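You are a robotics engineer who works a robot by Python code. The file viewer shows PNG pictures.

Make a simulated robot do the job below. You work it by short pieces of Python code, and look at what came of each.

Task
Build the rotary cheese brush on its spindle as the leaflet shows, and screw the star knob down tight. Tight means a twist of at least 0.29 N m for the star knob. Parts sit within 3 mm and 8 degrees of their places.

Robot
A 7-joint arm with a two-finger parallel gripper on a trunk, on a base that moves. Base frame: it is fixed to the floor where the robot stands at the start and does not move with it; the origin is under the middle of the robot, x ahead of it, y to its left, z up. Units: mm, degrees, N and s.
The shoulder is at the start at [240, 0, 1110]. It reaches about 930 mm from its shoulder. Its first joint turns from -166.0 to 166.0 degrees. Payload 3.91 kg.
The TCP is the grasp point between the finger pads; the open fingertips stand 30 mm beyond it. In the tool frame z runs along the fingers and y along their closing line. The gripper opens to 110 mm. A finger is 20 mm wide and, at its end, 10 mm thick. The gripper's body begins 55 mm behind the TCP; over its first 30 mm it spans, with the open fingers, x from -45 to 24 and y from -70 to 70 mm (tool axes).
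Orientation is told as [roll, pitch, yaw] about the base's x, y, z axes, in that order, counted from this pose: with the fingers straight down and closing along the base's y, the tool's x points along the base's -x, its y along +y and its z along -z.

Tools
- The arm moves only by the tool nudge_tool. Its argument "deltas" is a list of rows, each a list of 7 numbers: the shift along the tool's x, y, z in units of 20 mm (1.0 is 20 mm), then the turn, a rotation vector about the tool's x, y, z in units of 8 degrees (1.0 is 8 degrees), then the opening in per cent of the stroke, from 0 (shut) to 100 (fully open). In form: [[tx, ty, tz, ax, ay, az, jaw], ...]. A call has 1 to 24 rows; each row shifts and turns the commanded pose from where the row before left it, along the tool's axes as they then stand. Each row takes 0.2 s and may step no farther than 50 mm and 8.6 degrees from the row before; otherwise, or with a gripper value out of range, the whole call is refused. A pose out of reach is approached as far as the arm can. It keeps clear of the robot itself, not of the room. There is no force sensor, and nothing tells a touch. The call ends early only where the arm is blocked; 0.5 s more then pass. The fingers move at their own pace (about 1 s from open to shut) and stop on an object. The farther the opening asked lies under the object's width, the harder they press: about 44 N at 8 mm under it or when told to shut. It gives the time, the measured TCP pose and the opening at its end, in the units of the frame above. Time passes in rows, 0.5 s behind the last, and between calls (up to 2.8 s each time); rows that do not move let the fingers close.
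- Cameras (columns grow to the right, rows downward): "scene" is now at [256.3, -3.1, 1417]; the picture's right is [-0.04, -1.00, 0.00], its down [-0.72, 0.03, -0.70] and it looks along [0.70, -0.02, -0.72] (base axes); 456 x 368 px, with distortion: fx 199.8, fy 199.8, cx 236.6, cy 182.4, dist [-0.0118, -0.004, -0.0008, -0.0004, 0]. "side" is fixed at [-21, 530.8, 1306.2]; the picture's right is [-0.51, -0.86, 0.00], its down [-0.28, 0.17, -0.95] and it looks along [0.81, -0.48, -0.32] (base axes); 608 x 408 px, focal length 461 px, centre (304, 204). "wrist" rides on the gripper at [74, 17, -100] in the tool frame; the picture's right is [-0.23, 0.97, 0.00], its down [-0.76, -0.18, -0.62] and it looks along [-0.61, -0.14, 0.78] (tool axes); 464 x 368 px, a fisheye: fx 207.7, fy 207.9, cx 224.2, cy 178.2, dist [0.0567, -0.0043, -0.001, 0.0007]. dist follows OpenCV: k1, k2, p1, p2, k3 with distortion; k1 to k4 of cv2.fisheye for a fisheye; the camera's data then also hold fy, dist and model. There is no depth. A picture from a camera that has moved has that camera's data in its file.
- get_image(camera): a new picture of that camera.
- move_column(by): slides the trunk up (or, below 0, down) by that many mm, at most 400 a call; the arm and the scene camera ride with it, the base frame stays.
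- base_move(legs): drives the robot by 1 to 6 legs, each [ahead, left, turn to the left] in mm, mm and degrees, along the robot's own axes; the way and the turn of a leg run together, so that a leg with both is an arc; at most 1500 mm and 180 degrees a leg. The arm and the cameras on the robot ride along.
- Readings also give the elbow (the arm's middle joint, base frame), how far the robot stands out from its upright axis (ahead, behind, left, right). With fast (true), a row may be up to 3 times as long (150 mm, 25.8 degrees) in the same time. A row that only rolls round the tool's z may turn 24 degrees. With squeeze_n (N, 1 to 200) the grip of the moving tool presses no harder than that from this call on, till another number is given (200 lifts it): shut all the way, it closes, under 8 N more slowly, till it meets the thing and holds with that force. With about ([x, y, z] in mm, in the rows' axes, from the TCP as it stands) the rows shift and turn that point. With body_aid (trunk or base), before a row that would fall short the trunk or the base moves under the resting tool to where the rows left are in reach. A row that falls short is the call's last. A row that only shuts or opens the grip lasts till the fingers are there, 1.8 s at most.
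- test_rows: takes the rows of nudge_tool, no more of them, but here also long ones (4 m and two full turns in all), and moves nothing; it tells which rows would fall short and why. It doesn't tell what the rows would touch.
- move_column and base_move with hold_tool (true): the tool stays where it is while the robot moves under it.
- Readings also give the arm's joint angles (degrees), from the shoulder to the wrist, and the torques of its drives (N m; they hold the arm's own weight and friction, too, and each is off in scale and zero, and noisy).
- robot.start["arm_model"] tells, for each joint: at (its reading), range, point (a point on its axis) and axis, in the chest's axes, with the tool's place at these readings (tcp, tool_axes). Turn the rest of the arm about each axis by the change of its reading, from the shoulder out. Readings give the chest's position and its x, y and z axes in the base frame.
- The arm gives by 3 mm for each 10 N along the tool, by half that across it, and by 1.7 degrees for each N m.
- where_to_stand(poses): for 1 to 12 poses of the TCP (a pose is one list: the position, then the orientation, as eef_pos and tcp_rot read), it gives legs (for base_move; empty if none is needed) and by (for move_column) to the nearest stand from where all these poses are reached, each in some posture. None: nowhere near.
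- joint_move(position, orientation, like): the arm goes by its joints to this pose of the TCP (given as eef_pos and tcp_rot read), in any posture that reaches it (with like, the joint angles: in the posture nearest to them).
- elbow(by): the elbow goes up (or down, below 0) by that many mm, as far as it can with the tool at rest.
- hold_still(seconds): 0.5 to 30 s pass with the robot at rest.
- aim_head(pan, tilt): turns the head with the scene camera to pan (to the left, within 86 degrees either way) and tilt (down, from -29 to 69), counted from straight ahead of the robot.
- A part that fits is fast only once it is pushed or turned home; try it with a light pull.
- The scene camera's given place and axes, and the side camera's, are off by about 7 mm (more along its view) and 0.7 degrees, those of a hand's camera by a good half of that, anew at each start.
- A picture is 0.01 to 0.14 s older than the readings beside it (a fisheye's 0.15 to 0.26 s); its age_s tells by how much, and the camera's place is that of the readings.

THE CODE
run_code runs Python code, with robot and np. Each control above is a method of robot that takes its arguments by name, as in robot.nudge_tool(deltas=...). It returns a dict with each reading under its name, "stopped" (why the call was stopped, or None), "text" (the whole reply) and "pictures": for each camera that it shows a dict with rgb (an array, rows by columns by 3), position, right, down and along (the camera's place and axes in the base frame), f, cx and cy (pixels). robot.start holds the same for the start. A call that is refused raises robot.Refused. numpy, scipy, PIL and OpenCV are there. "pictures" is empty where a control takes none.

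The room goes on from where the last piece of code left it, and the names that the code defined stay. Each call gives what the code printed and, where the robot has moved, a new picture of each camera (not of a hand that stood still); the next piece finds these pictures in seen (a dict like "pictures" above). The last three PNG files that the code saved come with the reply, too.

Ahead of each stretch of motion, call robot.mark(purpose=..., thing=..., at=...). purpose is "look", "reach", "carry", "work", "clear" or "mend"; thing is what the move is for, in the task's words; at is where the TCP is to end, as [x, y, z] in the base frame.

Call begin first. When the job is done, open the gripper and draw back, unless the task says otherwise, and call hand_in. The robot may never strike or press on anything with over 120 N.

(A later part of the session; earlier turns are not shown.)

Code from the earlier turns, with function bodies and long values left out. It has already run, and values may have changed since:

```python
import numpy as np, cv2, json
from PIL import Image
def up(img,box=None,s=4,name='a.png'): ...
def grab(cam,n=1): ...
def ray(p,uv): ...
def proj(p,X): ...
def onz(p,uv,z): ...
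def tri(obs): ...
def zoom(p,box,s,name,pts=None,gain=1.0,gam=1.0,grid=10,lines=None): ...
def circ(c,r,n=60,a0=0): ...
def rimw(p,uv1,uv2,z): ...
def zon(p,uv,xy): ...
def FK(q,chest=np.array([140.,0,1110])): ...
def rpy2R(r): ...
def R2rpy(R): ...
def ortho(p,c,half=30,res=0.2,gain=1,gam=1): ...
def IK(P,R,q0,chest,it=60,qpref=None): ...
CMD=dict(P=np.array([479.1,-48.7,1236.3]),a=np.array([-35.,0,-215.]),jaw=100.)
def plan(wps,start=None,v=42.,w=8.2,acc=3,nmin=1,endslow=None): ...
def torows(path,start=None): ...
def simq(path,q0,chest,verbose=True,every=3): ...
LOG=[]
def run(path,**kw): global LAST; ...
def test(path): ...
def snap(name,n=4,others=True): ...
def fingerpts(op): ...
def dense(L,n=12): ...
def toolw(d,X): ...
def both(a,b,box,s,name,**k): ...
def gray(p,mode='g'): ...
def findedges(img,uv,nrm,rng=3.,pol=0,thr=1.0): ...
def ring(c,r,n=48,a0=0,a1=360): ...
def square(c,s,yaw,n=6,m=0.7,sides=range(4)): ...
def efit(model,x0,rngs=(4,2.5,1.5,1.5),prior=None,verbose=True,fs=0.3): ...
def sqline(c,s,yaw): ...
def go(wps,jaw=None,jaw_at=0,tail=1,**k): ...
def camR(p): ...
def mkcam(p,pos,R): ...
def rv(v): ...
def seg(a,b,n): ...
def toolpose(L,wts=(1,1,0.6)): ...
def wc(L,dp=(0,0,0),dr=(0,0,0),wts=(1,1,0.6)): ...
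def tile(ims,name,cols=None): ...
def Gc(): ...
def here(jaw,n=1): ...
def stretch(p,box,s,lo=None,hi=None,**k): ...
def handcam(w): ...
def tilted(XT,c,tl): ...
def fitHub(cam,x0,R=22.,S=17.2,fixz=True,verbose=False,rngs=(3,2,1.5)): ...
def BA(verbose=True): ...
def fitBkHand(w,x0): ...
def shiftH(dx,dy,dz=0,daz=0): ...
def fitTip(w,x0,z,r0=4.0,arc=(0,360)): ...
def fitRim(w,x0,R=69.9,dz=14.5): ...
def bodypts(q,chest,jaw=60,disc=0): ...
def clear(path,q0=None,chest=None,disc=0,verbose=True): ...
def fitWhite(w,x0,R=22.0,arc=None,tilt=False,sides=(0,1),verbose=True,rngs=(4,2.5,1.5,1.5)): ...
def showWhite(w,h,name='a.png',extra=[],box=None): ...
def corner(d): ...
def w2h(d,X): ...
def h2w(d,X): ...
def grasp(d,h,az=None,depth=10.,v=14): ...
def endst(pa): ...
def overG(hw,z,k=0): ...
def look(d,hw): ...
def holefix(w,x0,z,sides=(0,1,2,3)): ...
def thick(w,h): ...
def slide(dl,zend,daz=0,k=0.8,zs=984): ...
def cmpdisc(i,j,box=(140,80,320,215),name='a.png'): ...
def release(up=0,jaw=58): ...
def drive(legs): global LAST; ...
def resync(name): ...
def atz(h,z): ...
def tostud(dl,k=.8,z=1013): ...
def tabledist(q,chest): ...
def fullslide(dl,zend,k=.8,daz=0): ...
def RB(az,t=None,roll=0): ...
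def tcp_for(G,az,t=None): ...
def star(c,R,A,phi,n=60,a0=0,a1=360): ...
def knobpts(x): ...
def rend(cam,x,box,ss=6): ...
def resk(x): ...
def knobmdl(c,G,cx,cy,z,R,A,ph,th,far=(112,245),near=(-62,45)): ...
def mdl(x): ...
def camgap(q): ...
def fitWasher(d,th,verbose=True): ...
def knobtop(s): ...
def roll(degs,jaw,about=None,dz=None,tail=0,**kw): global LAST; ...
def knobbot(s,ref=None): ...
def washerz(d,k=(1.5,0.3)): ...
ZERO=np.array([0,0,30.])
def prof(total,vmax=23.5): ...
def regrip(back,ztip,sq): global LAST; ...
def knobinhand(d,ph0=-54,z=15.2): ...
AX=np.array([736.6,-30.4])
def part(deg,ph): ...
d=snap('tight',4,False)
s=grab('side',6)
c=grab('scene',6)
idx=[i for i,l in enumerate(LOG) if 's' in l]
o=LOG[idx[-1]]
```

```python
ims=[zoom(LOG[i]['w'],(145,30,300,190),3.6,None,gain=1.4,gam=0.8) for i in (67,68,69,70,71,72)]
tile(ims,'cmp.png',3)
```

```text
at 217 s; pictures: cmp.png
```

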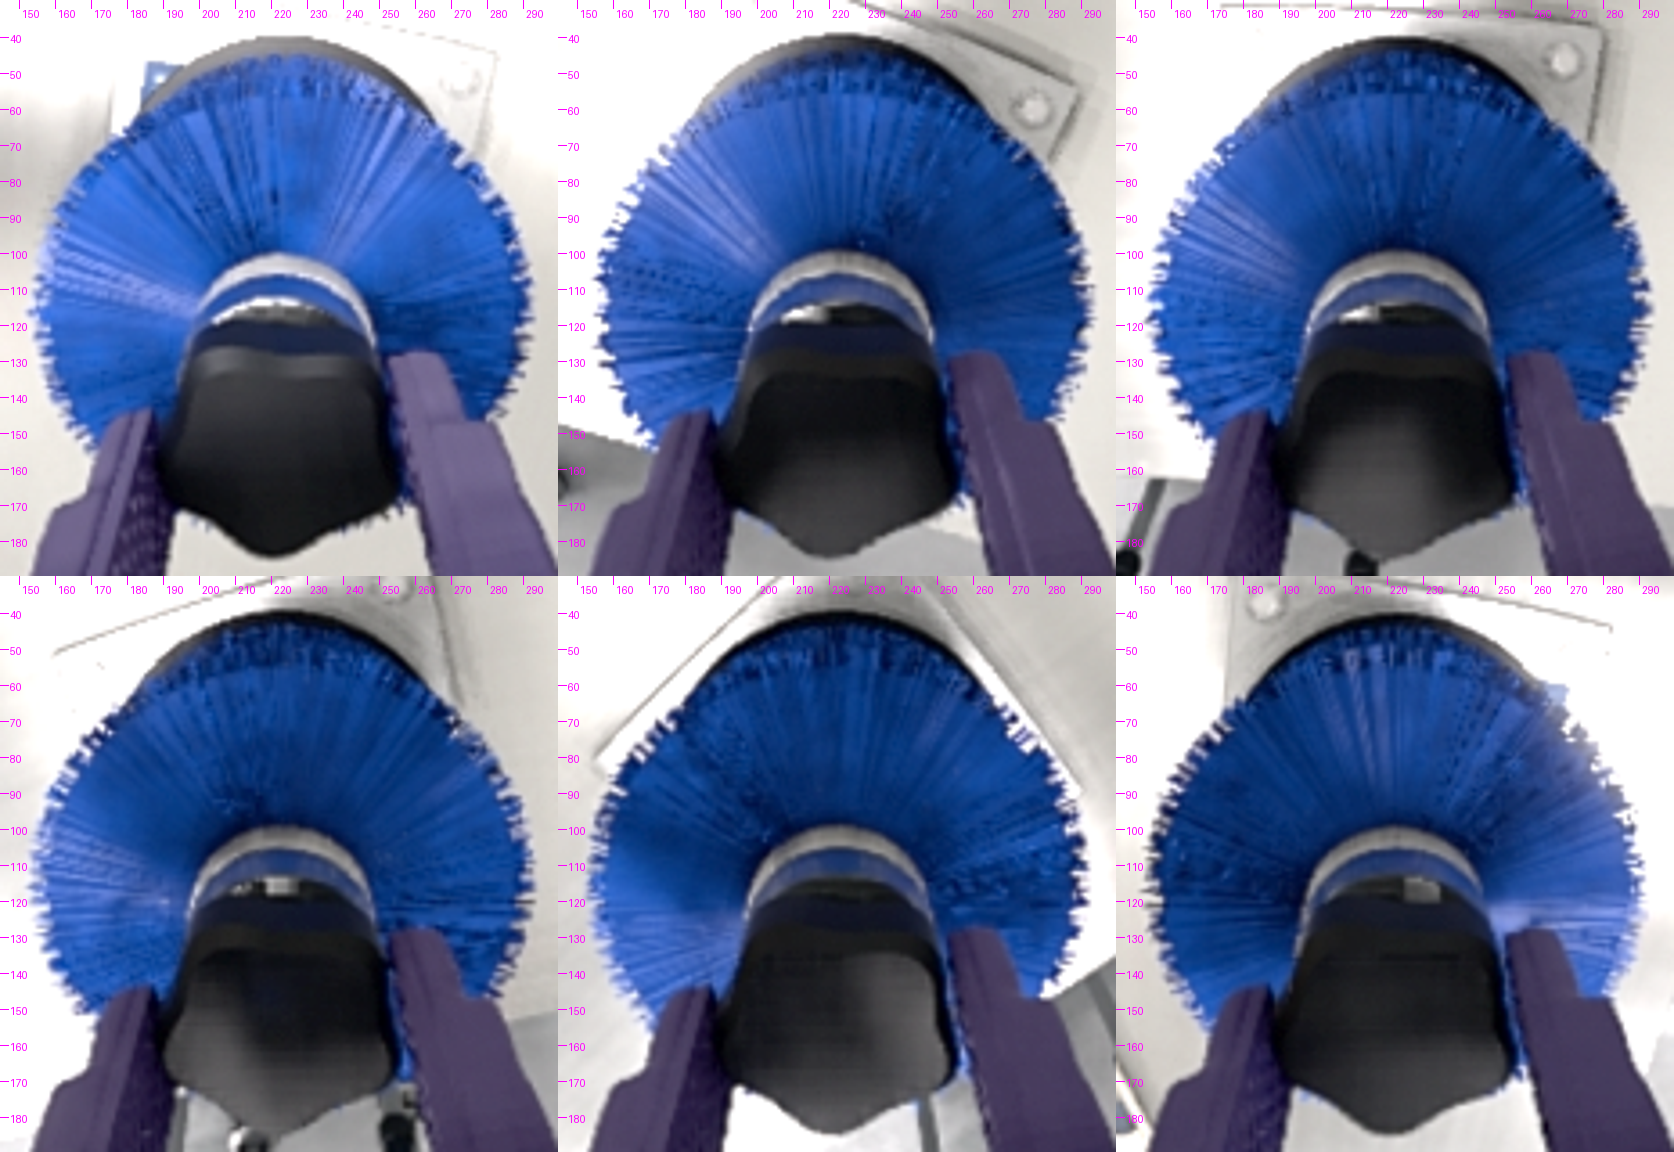

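```python
from scipy.ndimage import map_coordinates, gaussian_filter1d
def polar(d,z=977,rr=np.arange(36,60,1.0)):
    # hand-frame model camera placed by the commanded pose
    w=d['w']; th=np.radians(np.arange(0,360,0.25))
    X=np.stack([AX[0]+rr[:,None]*np.cos(th),AX[1]+rr[:,None]*np.sin(th),np.full((len(rr),len(th)),z)],-1).reshape(-1,3)
    uv=proj(w,X); B=w['rgb'][...,2].astype(float)
    P=map_coordinates(B,[uv[:,1],uv[:,0]],order=1).reshape(len(rr),-1)
    cam=w['position'][:2]-AX; a0=np.arctan2(cam[1],cam[0]); m=np.abs((th-a0+np.pi)%(2*np.pi)-np.pi)<np.radians(80)
    return P,m
Ps=[polar(LOG[i]) for i in range(63,73)]
rows=[]
for P,m in Ps:
    L=np.log(P+5); H=L-gaussian_filter1d(L,16,axis=1,mode='wrap'); H[:,~m]=0
    rows.append(np.repeat(np.clip(128+H*700,0,255),3,0)); rows.append(np.zeros((4,H.shape[1])))
Image.fromarray(np.vstack(rows).astype(np.uint8)).save('pol.png')
def sig(P,m):
    L=np.log(P+5).mean(0); H=L-gaussian_filter1d(L,12,mode='wrap'); return H*m
for a in range(len(Ps)-1):
    s0=sig(*Ps[a]); s1=sig(*Ps[a+1]); best=[]
    for sh in range(-500,501):
        mm=np.roll(Ps[a][1],sh)&Ps[a+1][1]
        if mm.sum()<150: continue
        best.append((np.corrcoef(np.roll(s0,sh)[mm],s1[mm])[0,1],sh/4))
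    best.sort(reverse=True); print(63+a,64+a,[(round(x,2),y) for x,y in best[:6]])
```

```text
63 64 [(np.float64(0.44), -1.75), (np.float64(0.44), -2.0), (np.float64(0.42), -1.5), (np.float64(0.4), -2.25), (np.float64(0.38), -1.25), (np.float64(0.35), -2.5)]
64 65 [(np.float64(0.38), -12.25), (np.float64(0.38), -12.0), (np.float64(0.37), -12.5), (np.float64(0.36), -18.75), (np.float64(0.36), -19.0), (np.float64(0.36), -11.75)]
65 66 [(np.float64(0.41), 71.0), (np.float64(0.4), 71.25), (np.float64(0.4), 70.75), (np.float64(0.38), 71.5), (np.float64(0.38), -107.25), (np.float64(0.37), -107.5)]
66 67 [(np.float64(0.46), -0.75), (np.float64(0.46), -0.5), (np.float64(0.44), -1.0), (np.float64(0.44), -0.25), (np.float64(0.41), -1.25), (np.float64(0.41), 0.0)]
67 68 [(np.float64(0.55), -10.75), (np.float64(0.52), -11.0), (np.float64(0.52), -10.5), (np.float64(0.52), -2.5), (np.float64(0.51), -2.75), (np.float64(0.48), -2.25)]
68 69 [(np.float64(0.51), -0.5), (np.float64(0.5), -0.75), (np.float64(0.49), -0.25), (np.float64(0.45), -1.0), (np.float64(0.45), 0.0), (np.float64(0.41), 86.25)]
69 70 [(np.float64(0.82), -1.5), (np.float64(0.81), -1.25), (np.float64(0.77), -1.75), (np.float64(0.74), -1.0), (np.float64(0.67), -2.0), (np.float64(0.63), -0.75)]
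70 71 [(np.float64(0.67), 1.25), (np.float64(0.67), 1.0), (np.float64(0.64), 1.5), (np.float64(0.64), 0.75), (np.float64(0.59), 1.75), (np.float64(0.58), 0.5)]
71 72 [(np.float64(0.43), 16.5), (np.float64(0.43), 16.75), (np.float64(0.42), 16.25), (np.float64(0.4), 17.0), (np.float64(0.39), 45.75), (np.float64(0.38), 16.0)]
at 217 s; pictures: pol.png
```

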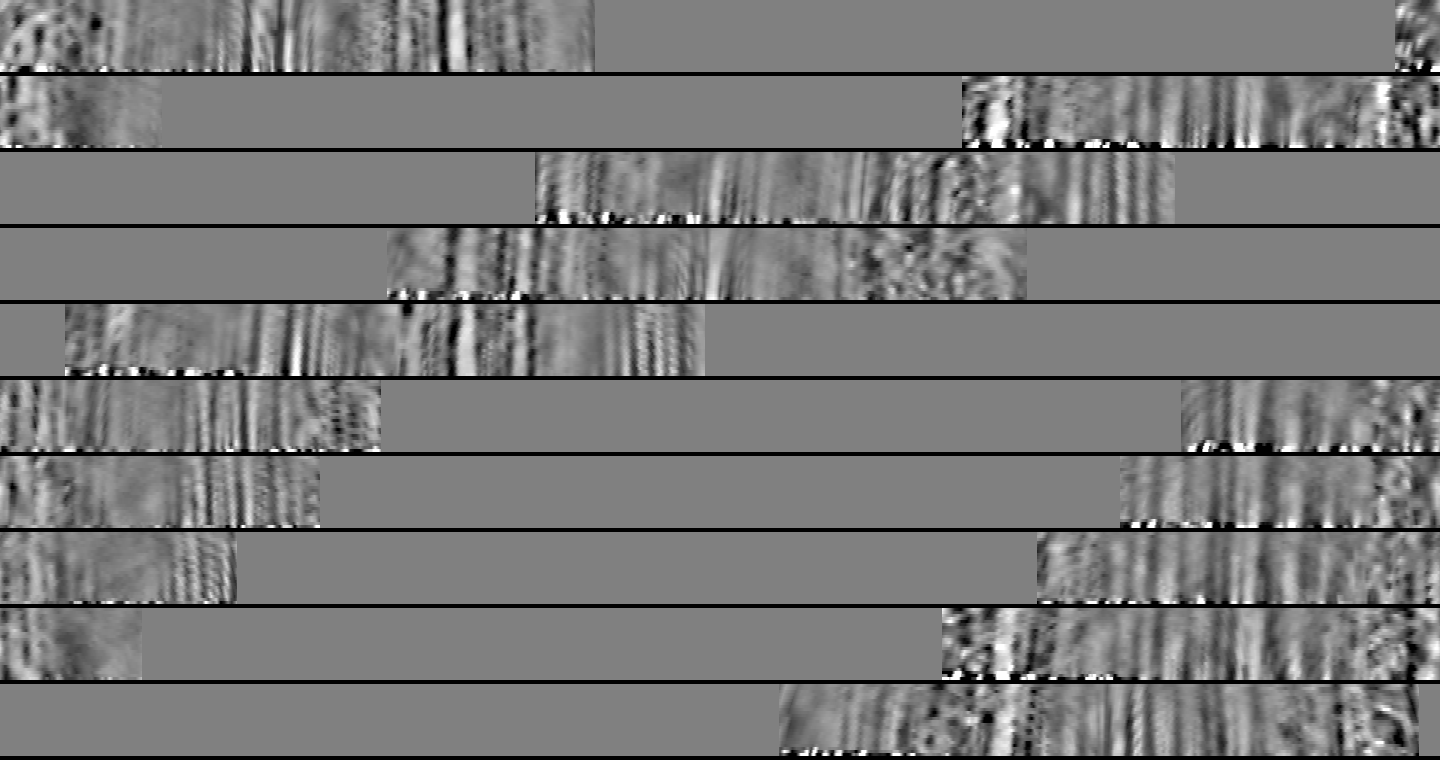

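```python
T=[]
for i in range(6):
    r=robot.get_image(camera='side'); T.append((r.get('time_s'),r.get('joint torques'),r.get('tcp_rot')))
for t in T: print(t)
print(knobtop(s), knobtop(LOG[62]['s']))
```

```text
(None, None, None)
(None, None, None)
(None, None, None)
(None, None, None)
(None, None, None)
(None, None, None)
184.26592664092664 183.08087487283825
at 217 s; pictures: none, as the robot has not moved
```

```python
r=roll([9,12,9],0,about=ZERO,tail=1)
d=snap('tight',4,True); k_=knobinhand(d,-54); print(knobtop(d['s']))
```

```text
t 217.6 pos [736.7, -30.1, 1046.2] err [0.1 0.3 2.4] [-0.08  0.12  2.  ] open 46.4 stopped None
   q [77.1, 109.7, -86.4, 99.8, -70.0, 90.2, 123.4] tq [-0.67, 14.78, 6.64, -5.88, -0.04, -0.54, 1.22] elbow [389.8, -142.7, 1240.7] chest [182.2, 178.5, 1115.0] [40.0, -300.0]
snap 73 tight cam in tool [ 72.9   18.12 -99.94] [-0.606  -0.1419  0.7827] std 3.4
fit [  0.54  -0.29 -52.87] med res [(39, 0.14), (29, 0.6)]
184.603690685413
at 218 s; pictures: scene, wrist, side
```

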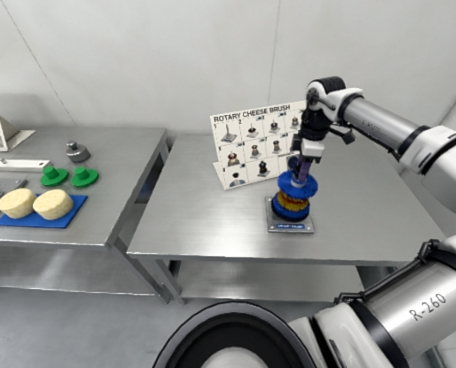

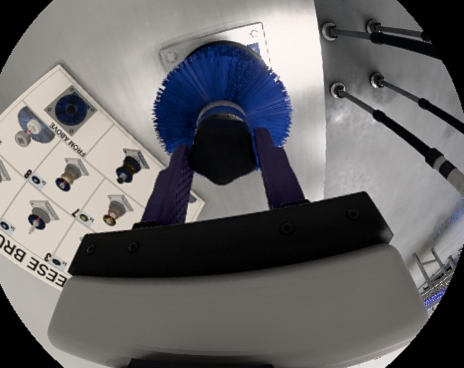

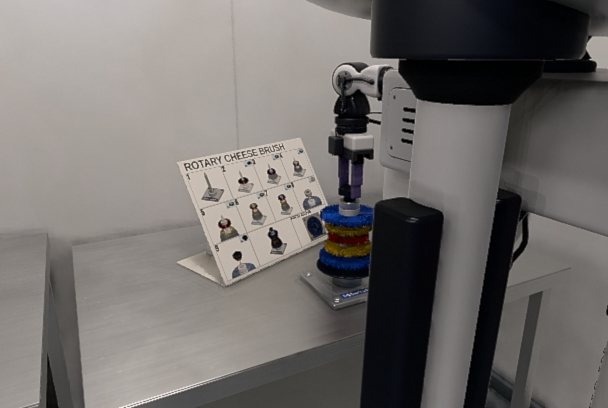

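```python
P0=CMD['P'].copy(); a0=CMD['a'].copy()
offs=[(0,0,10),(0,0,32),(-6,0,62),(-18,0,90),(-30,0,108),(-35,0,115)]
path=[(P0,a0,64)]+[(P0+np.array(o,float),a0,64) for o in offs]
tr=robot.test_rows(deltas=torows(path)); print(tr['text'])
```

```text
every row is in reach
at 218 s; pictures: scene, wrist, side
```

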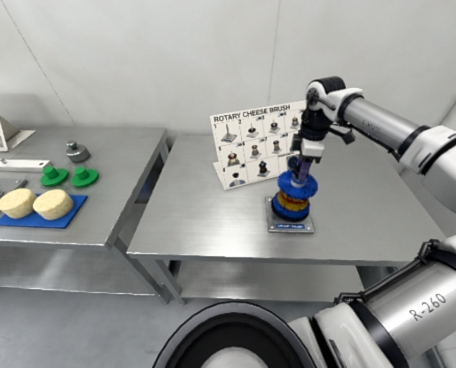

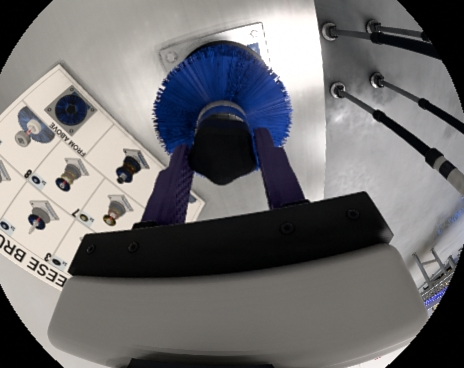

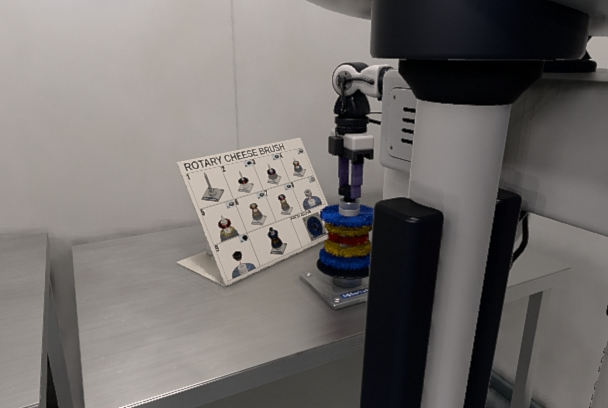

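```python
robot.mark(purpose='clear',thing='star knob',at=[float(x) for x in path[-1][0]])
r=run(path)
d=snap('end',4,True); print(knobtop(d['s']))
tile([zoom(d['s'],(295,165,385,315),6,None,gain=1.5,gam=.8),zoom(d['c'],(255,150,335,245),8,None),zoom(d['w'],(140,0,310,200),4.5,None,gain=1.3)],'cmp.png')
```

```text
t 220.4 pos [701.7, -28.5, 1159.8] err [0.1 1.9 1. ] [-0.17  0.14 -0.  ] open 70.2 stopped None
   q [80.7, 114.2, -73.1, 97.0, -63.3, 102.4, 125.0] tq [-0.14, 13.08, 5.78, -3.94, -0.04, -0.02, 0.03] elbow [372.0, -134.0, 1269.9] chest [182.8, 177.6, 1116.1]
snap 74 end cam in tool [ 73.22  17.4  -99.71] [-0.6099 -0.1422  0.7796] std 2.9
184.54324055666004
at 220 s; pictures: scene, wrist, side
```

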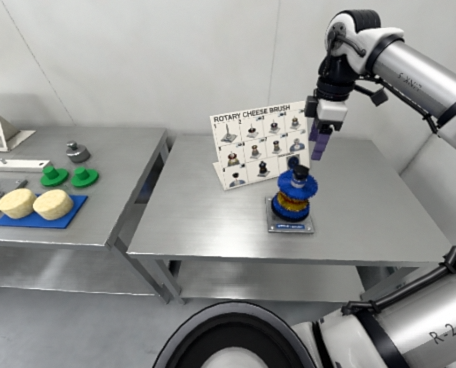

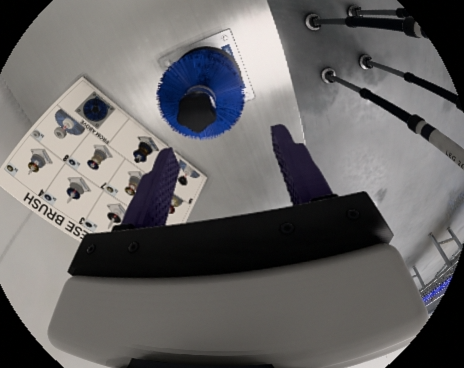

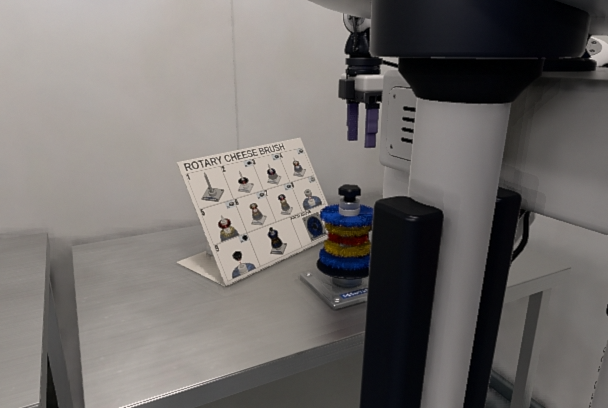

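```python
tile([zoom(d['s'],(295,165,385,315),6,None,gain=1.5,gam=.8),zoom(d['c'],(255,150,335,245),7,None),zoom(d['w'],(140,10,270,160),4.5,None,gain=1.3)],'final.png')
print('ok')
```

```text
ok
at 220 s; pictures: final.png
```

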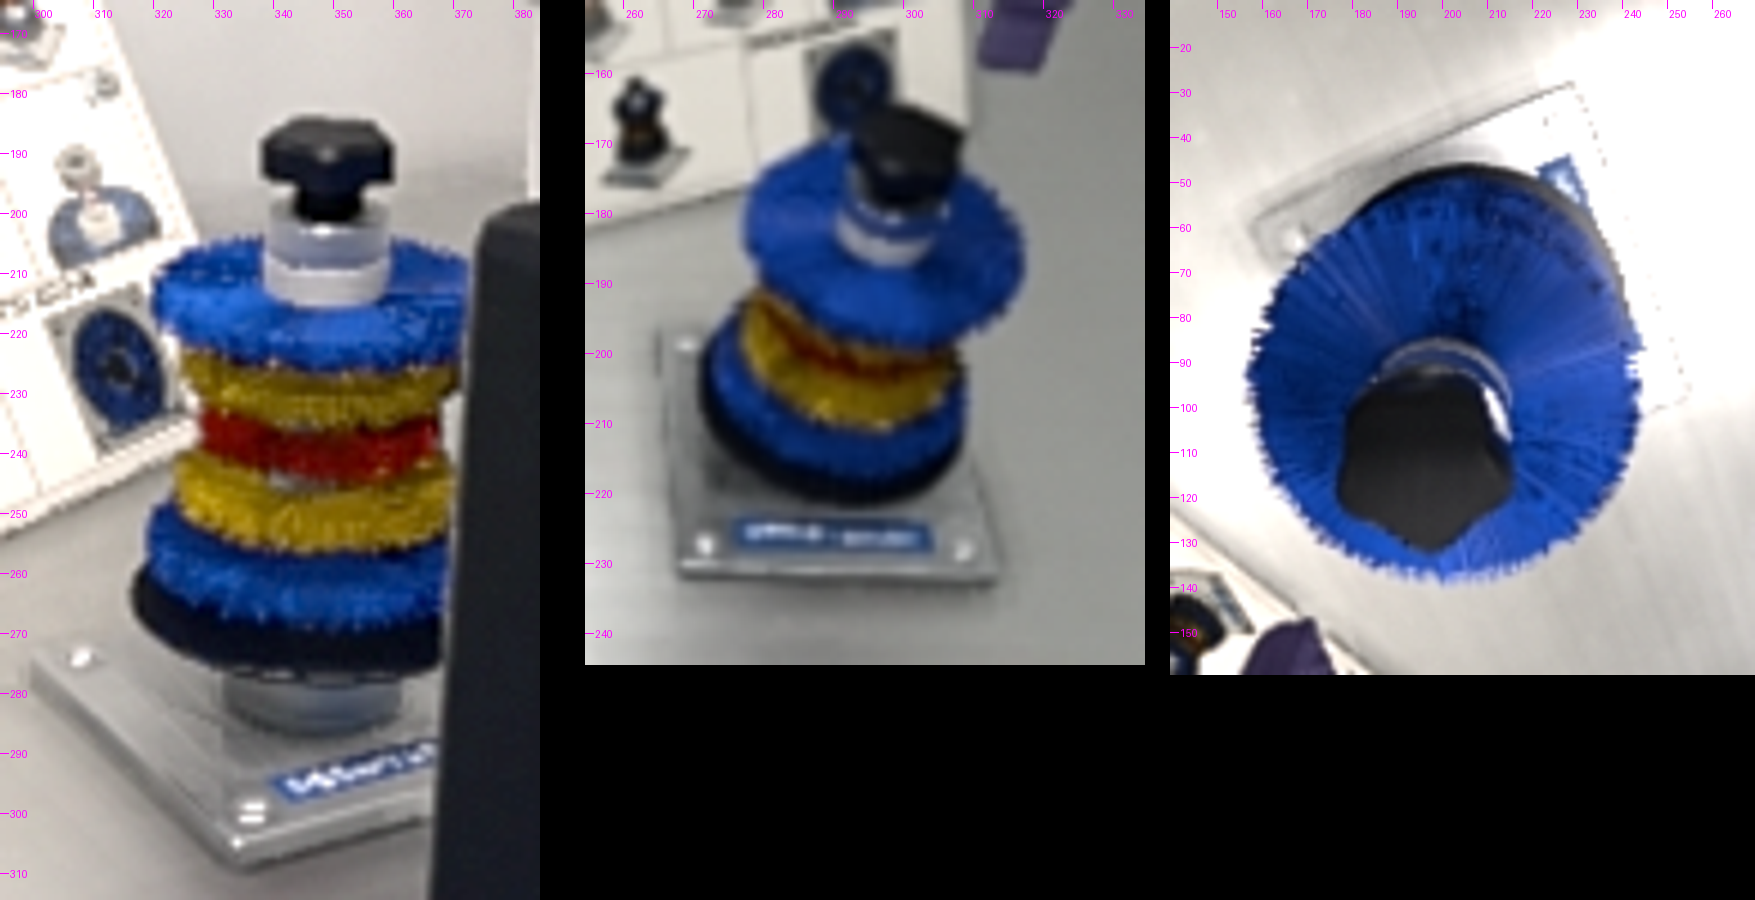

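Request:
hand_in()

```text
Handed in.
```

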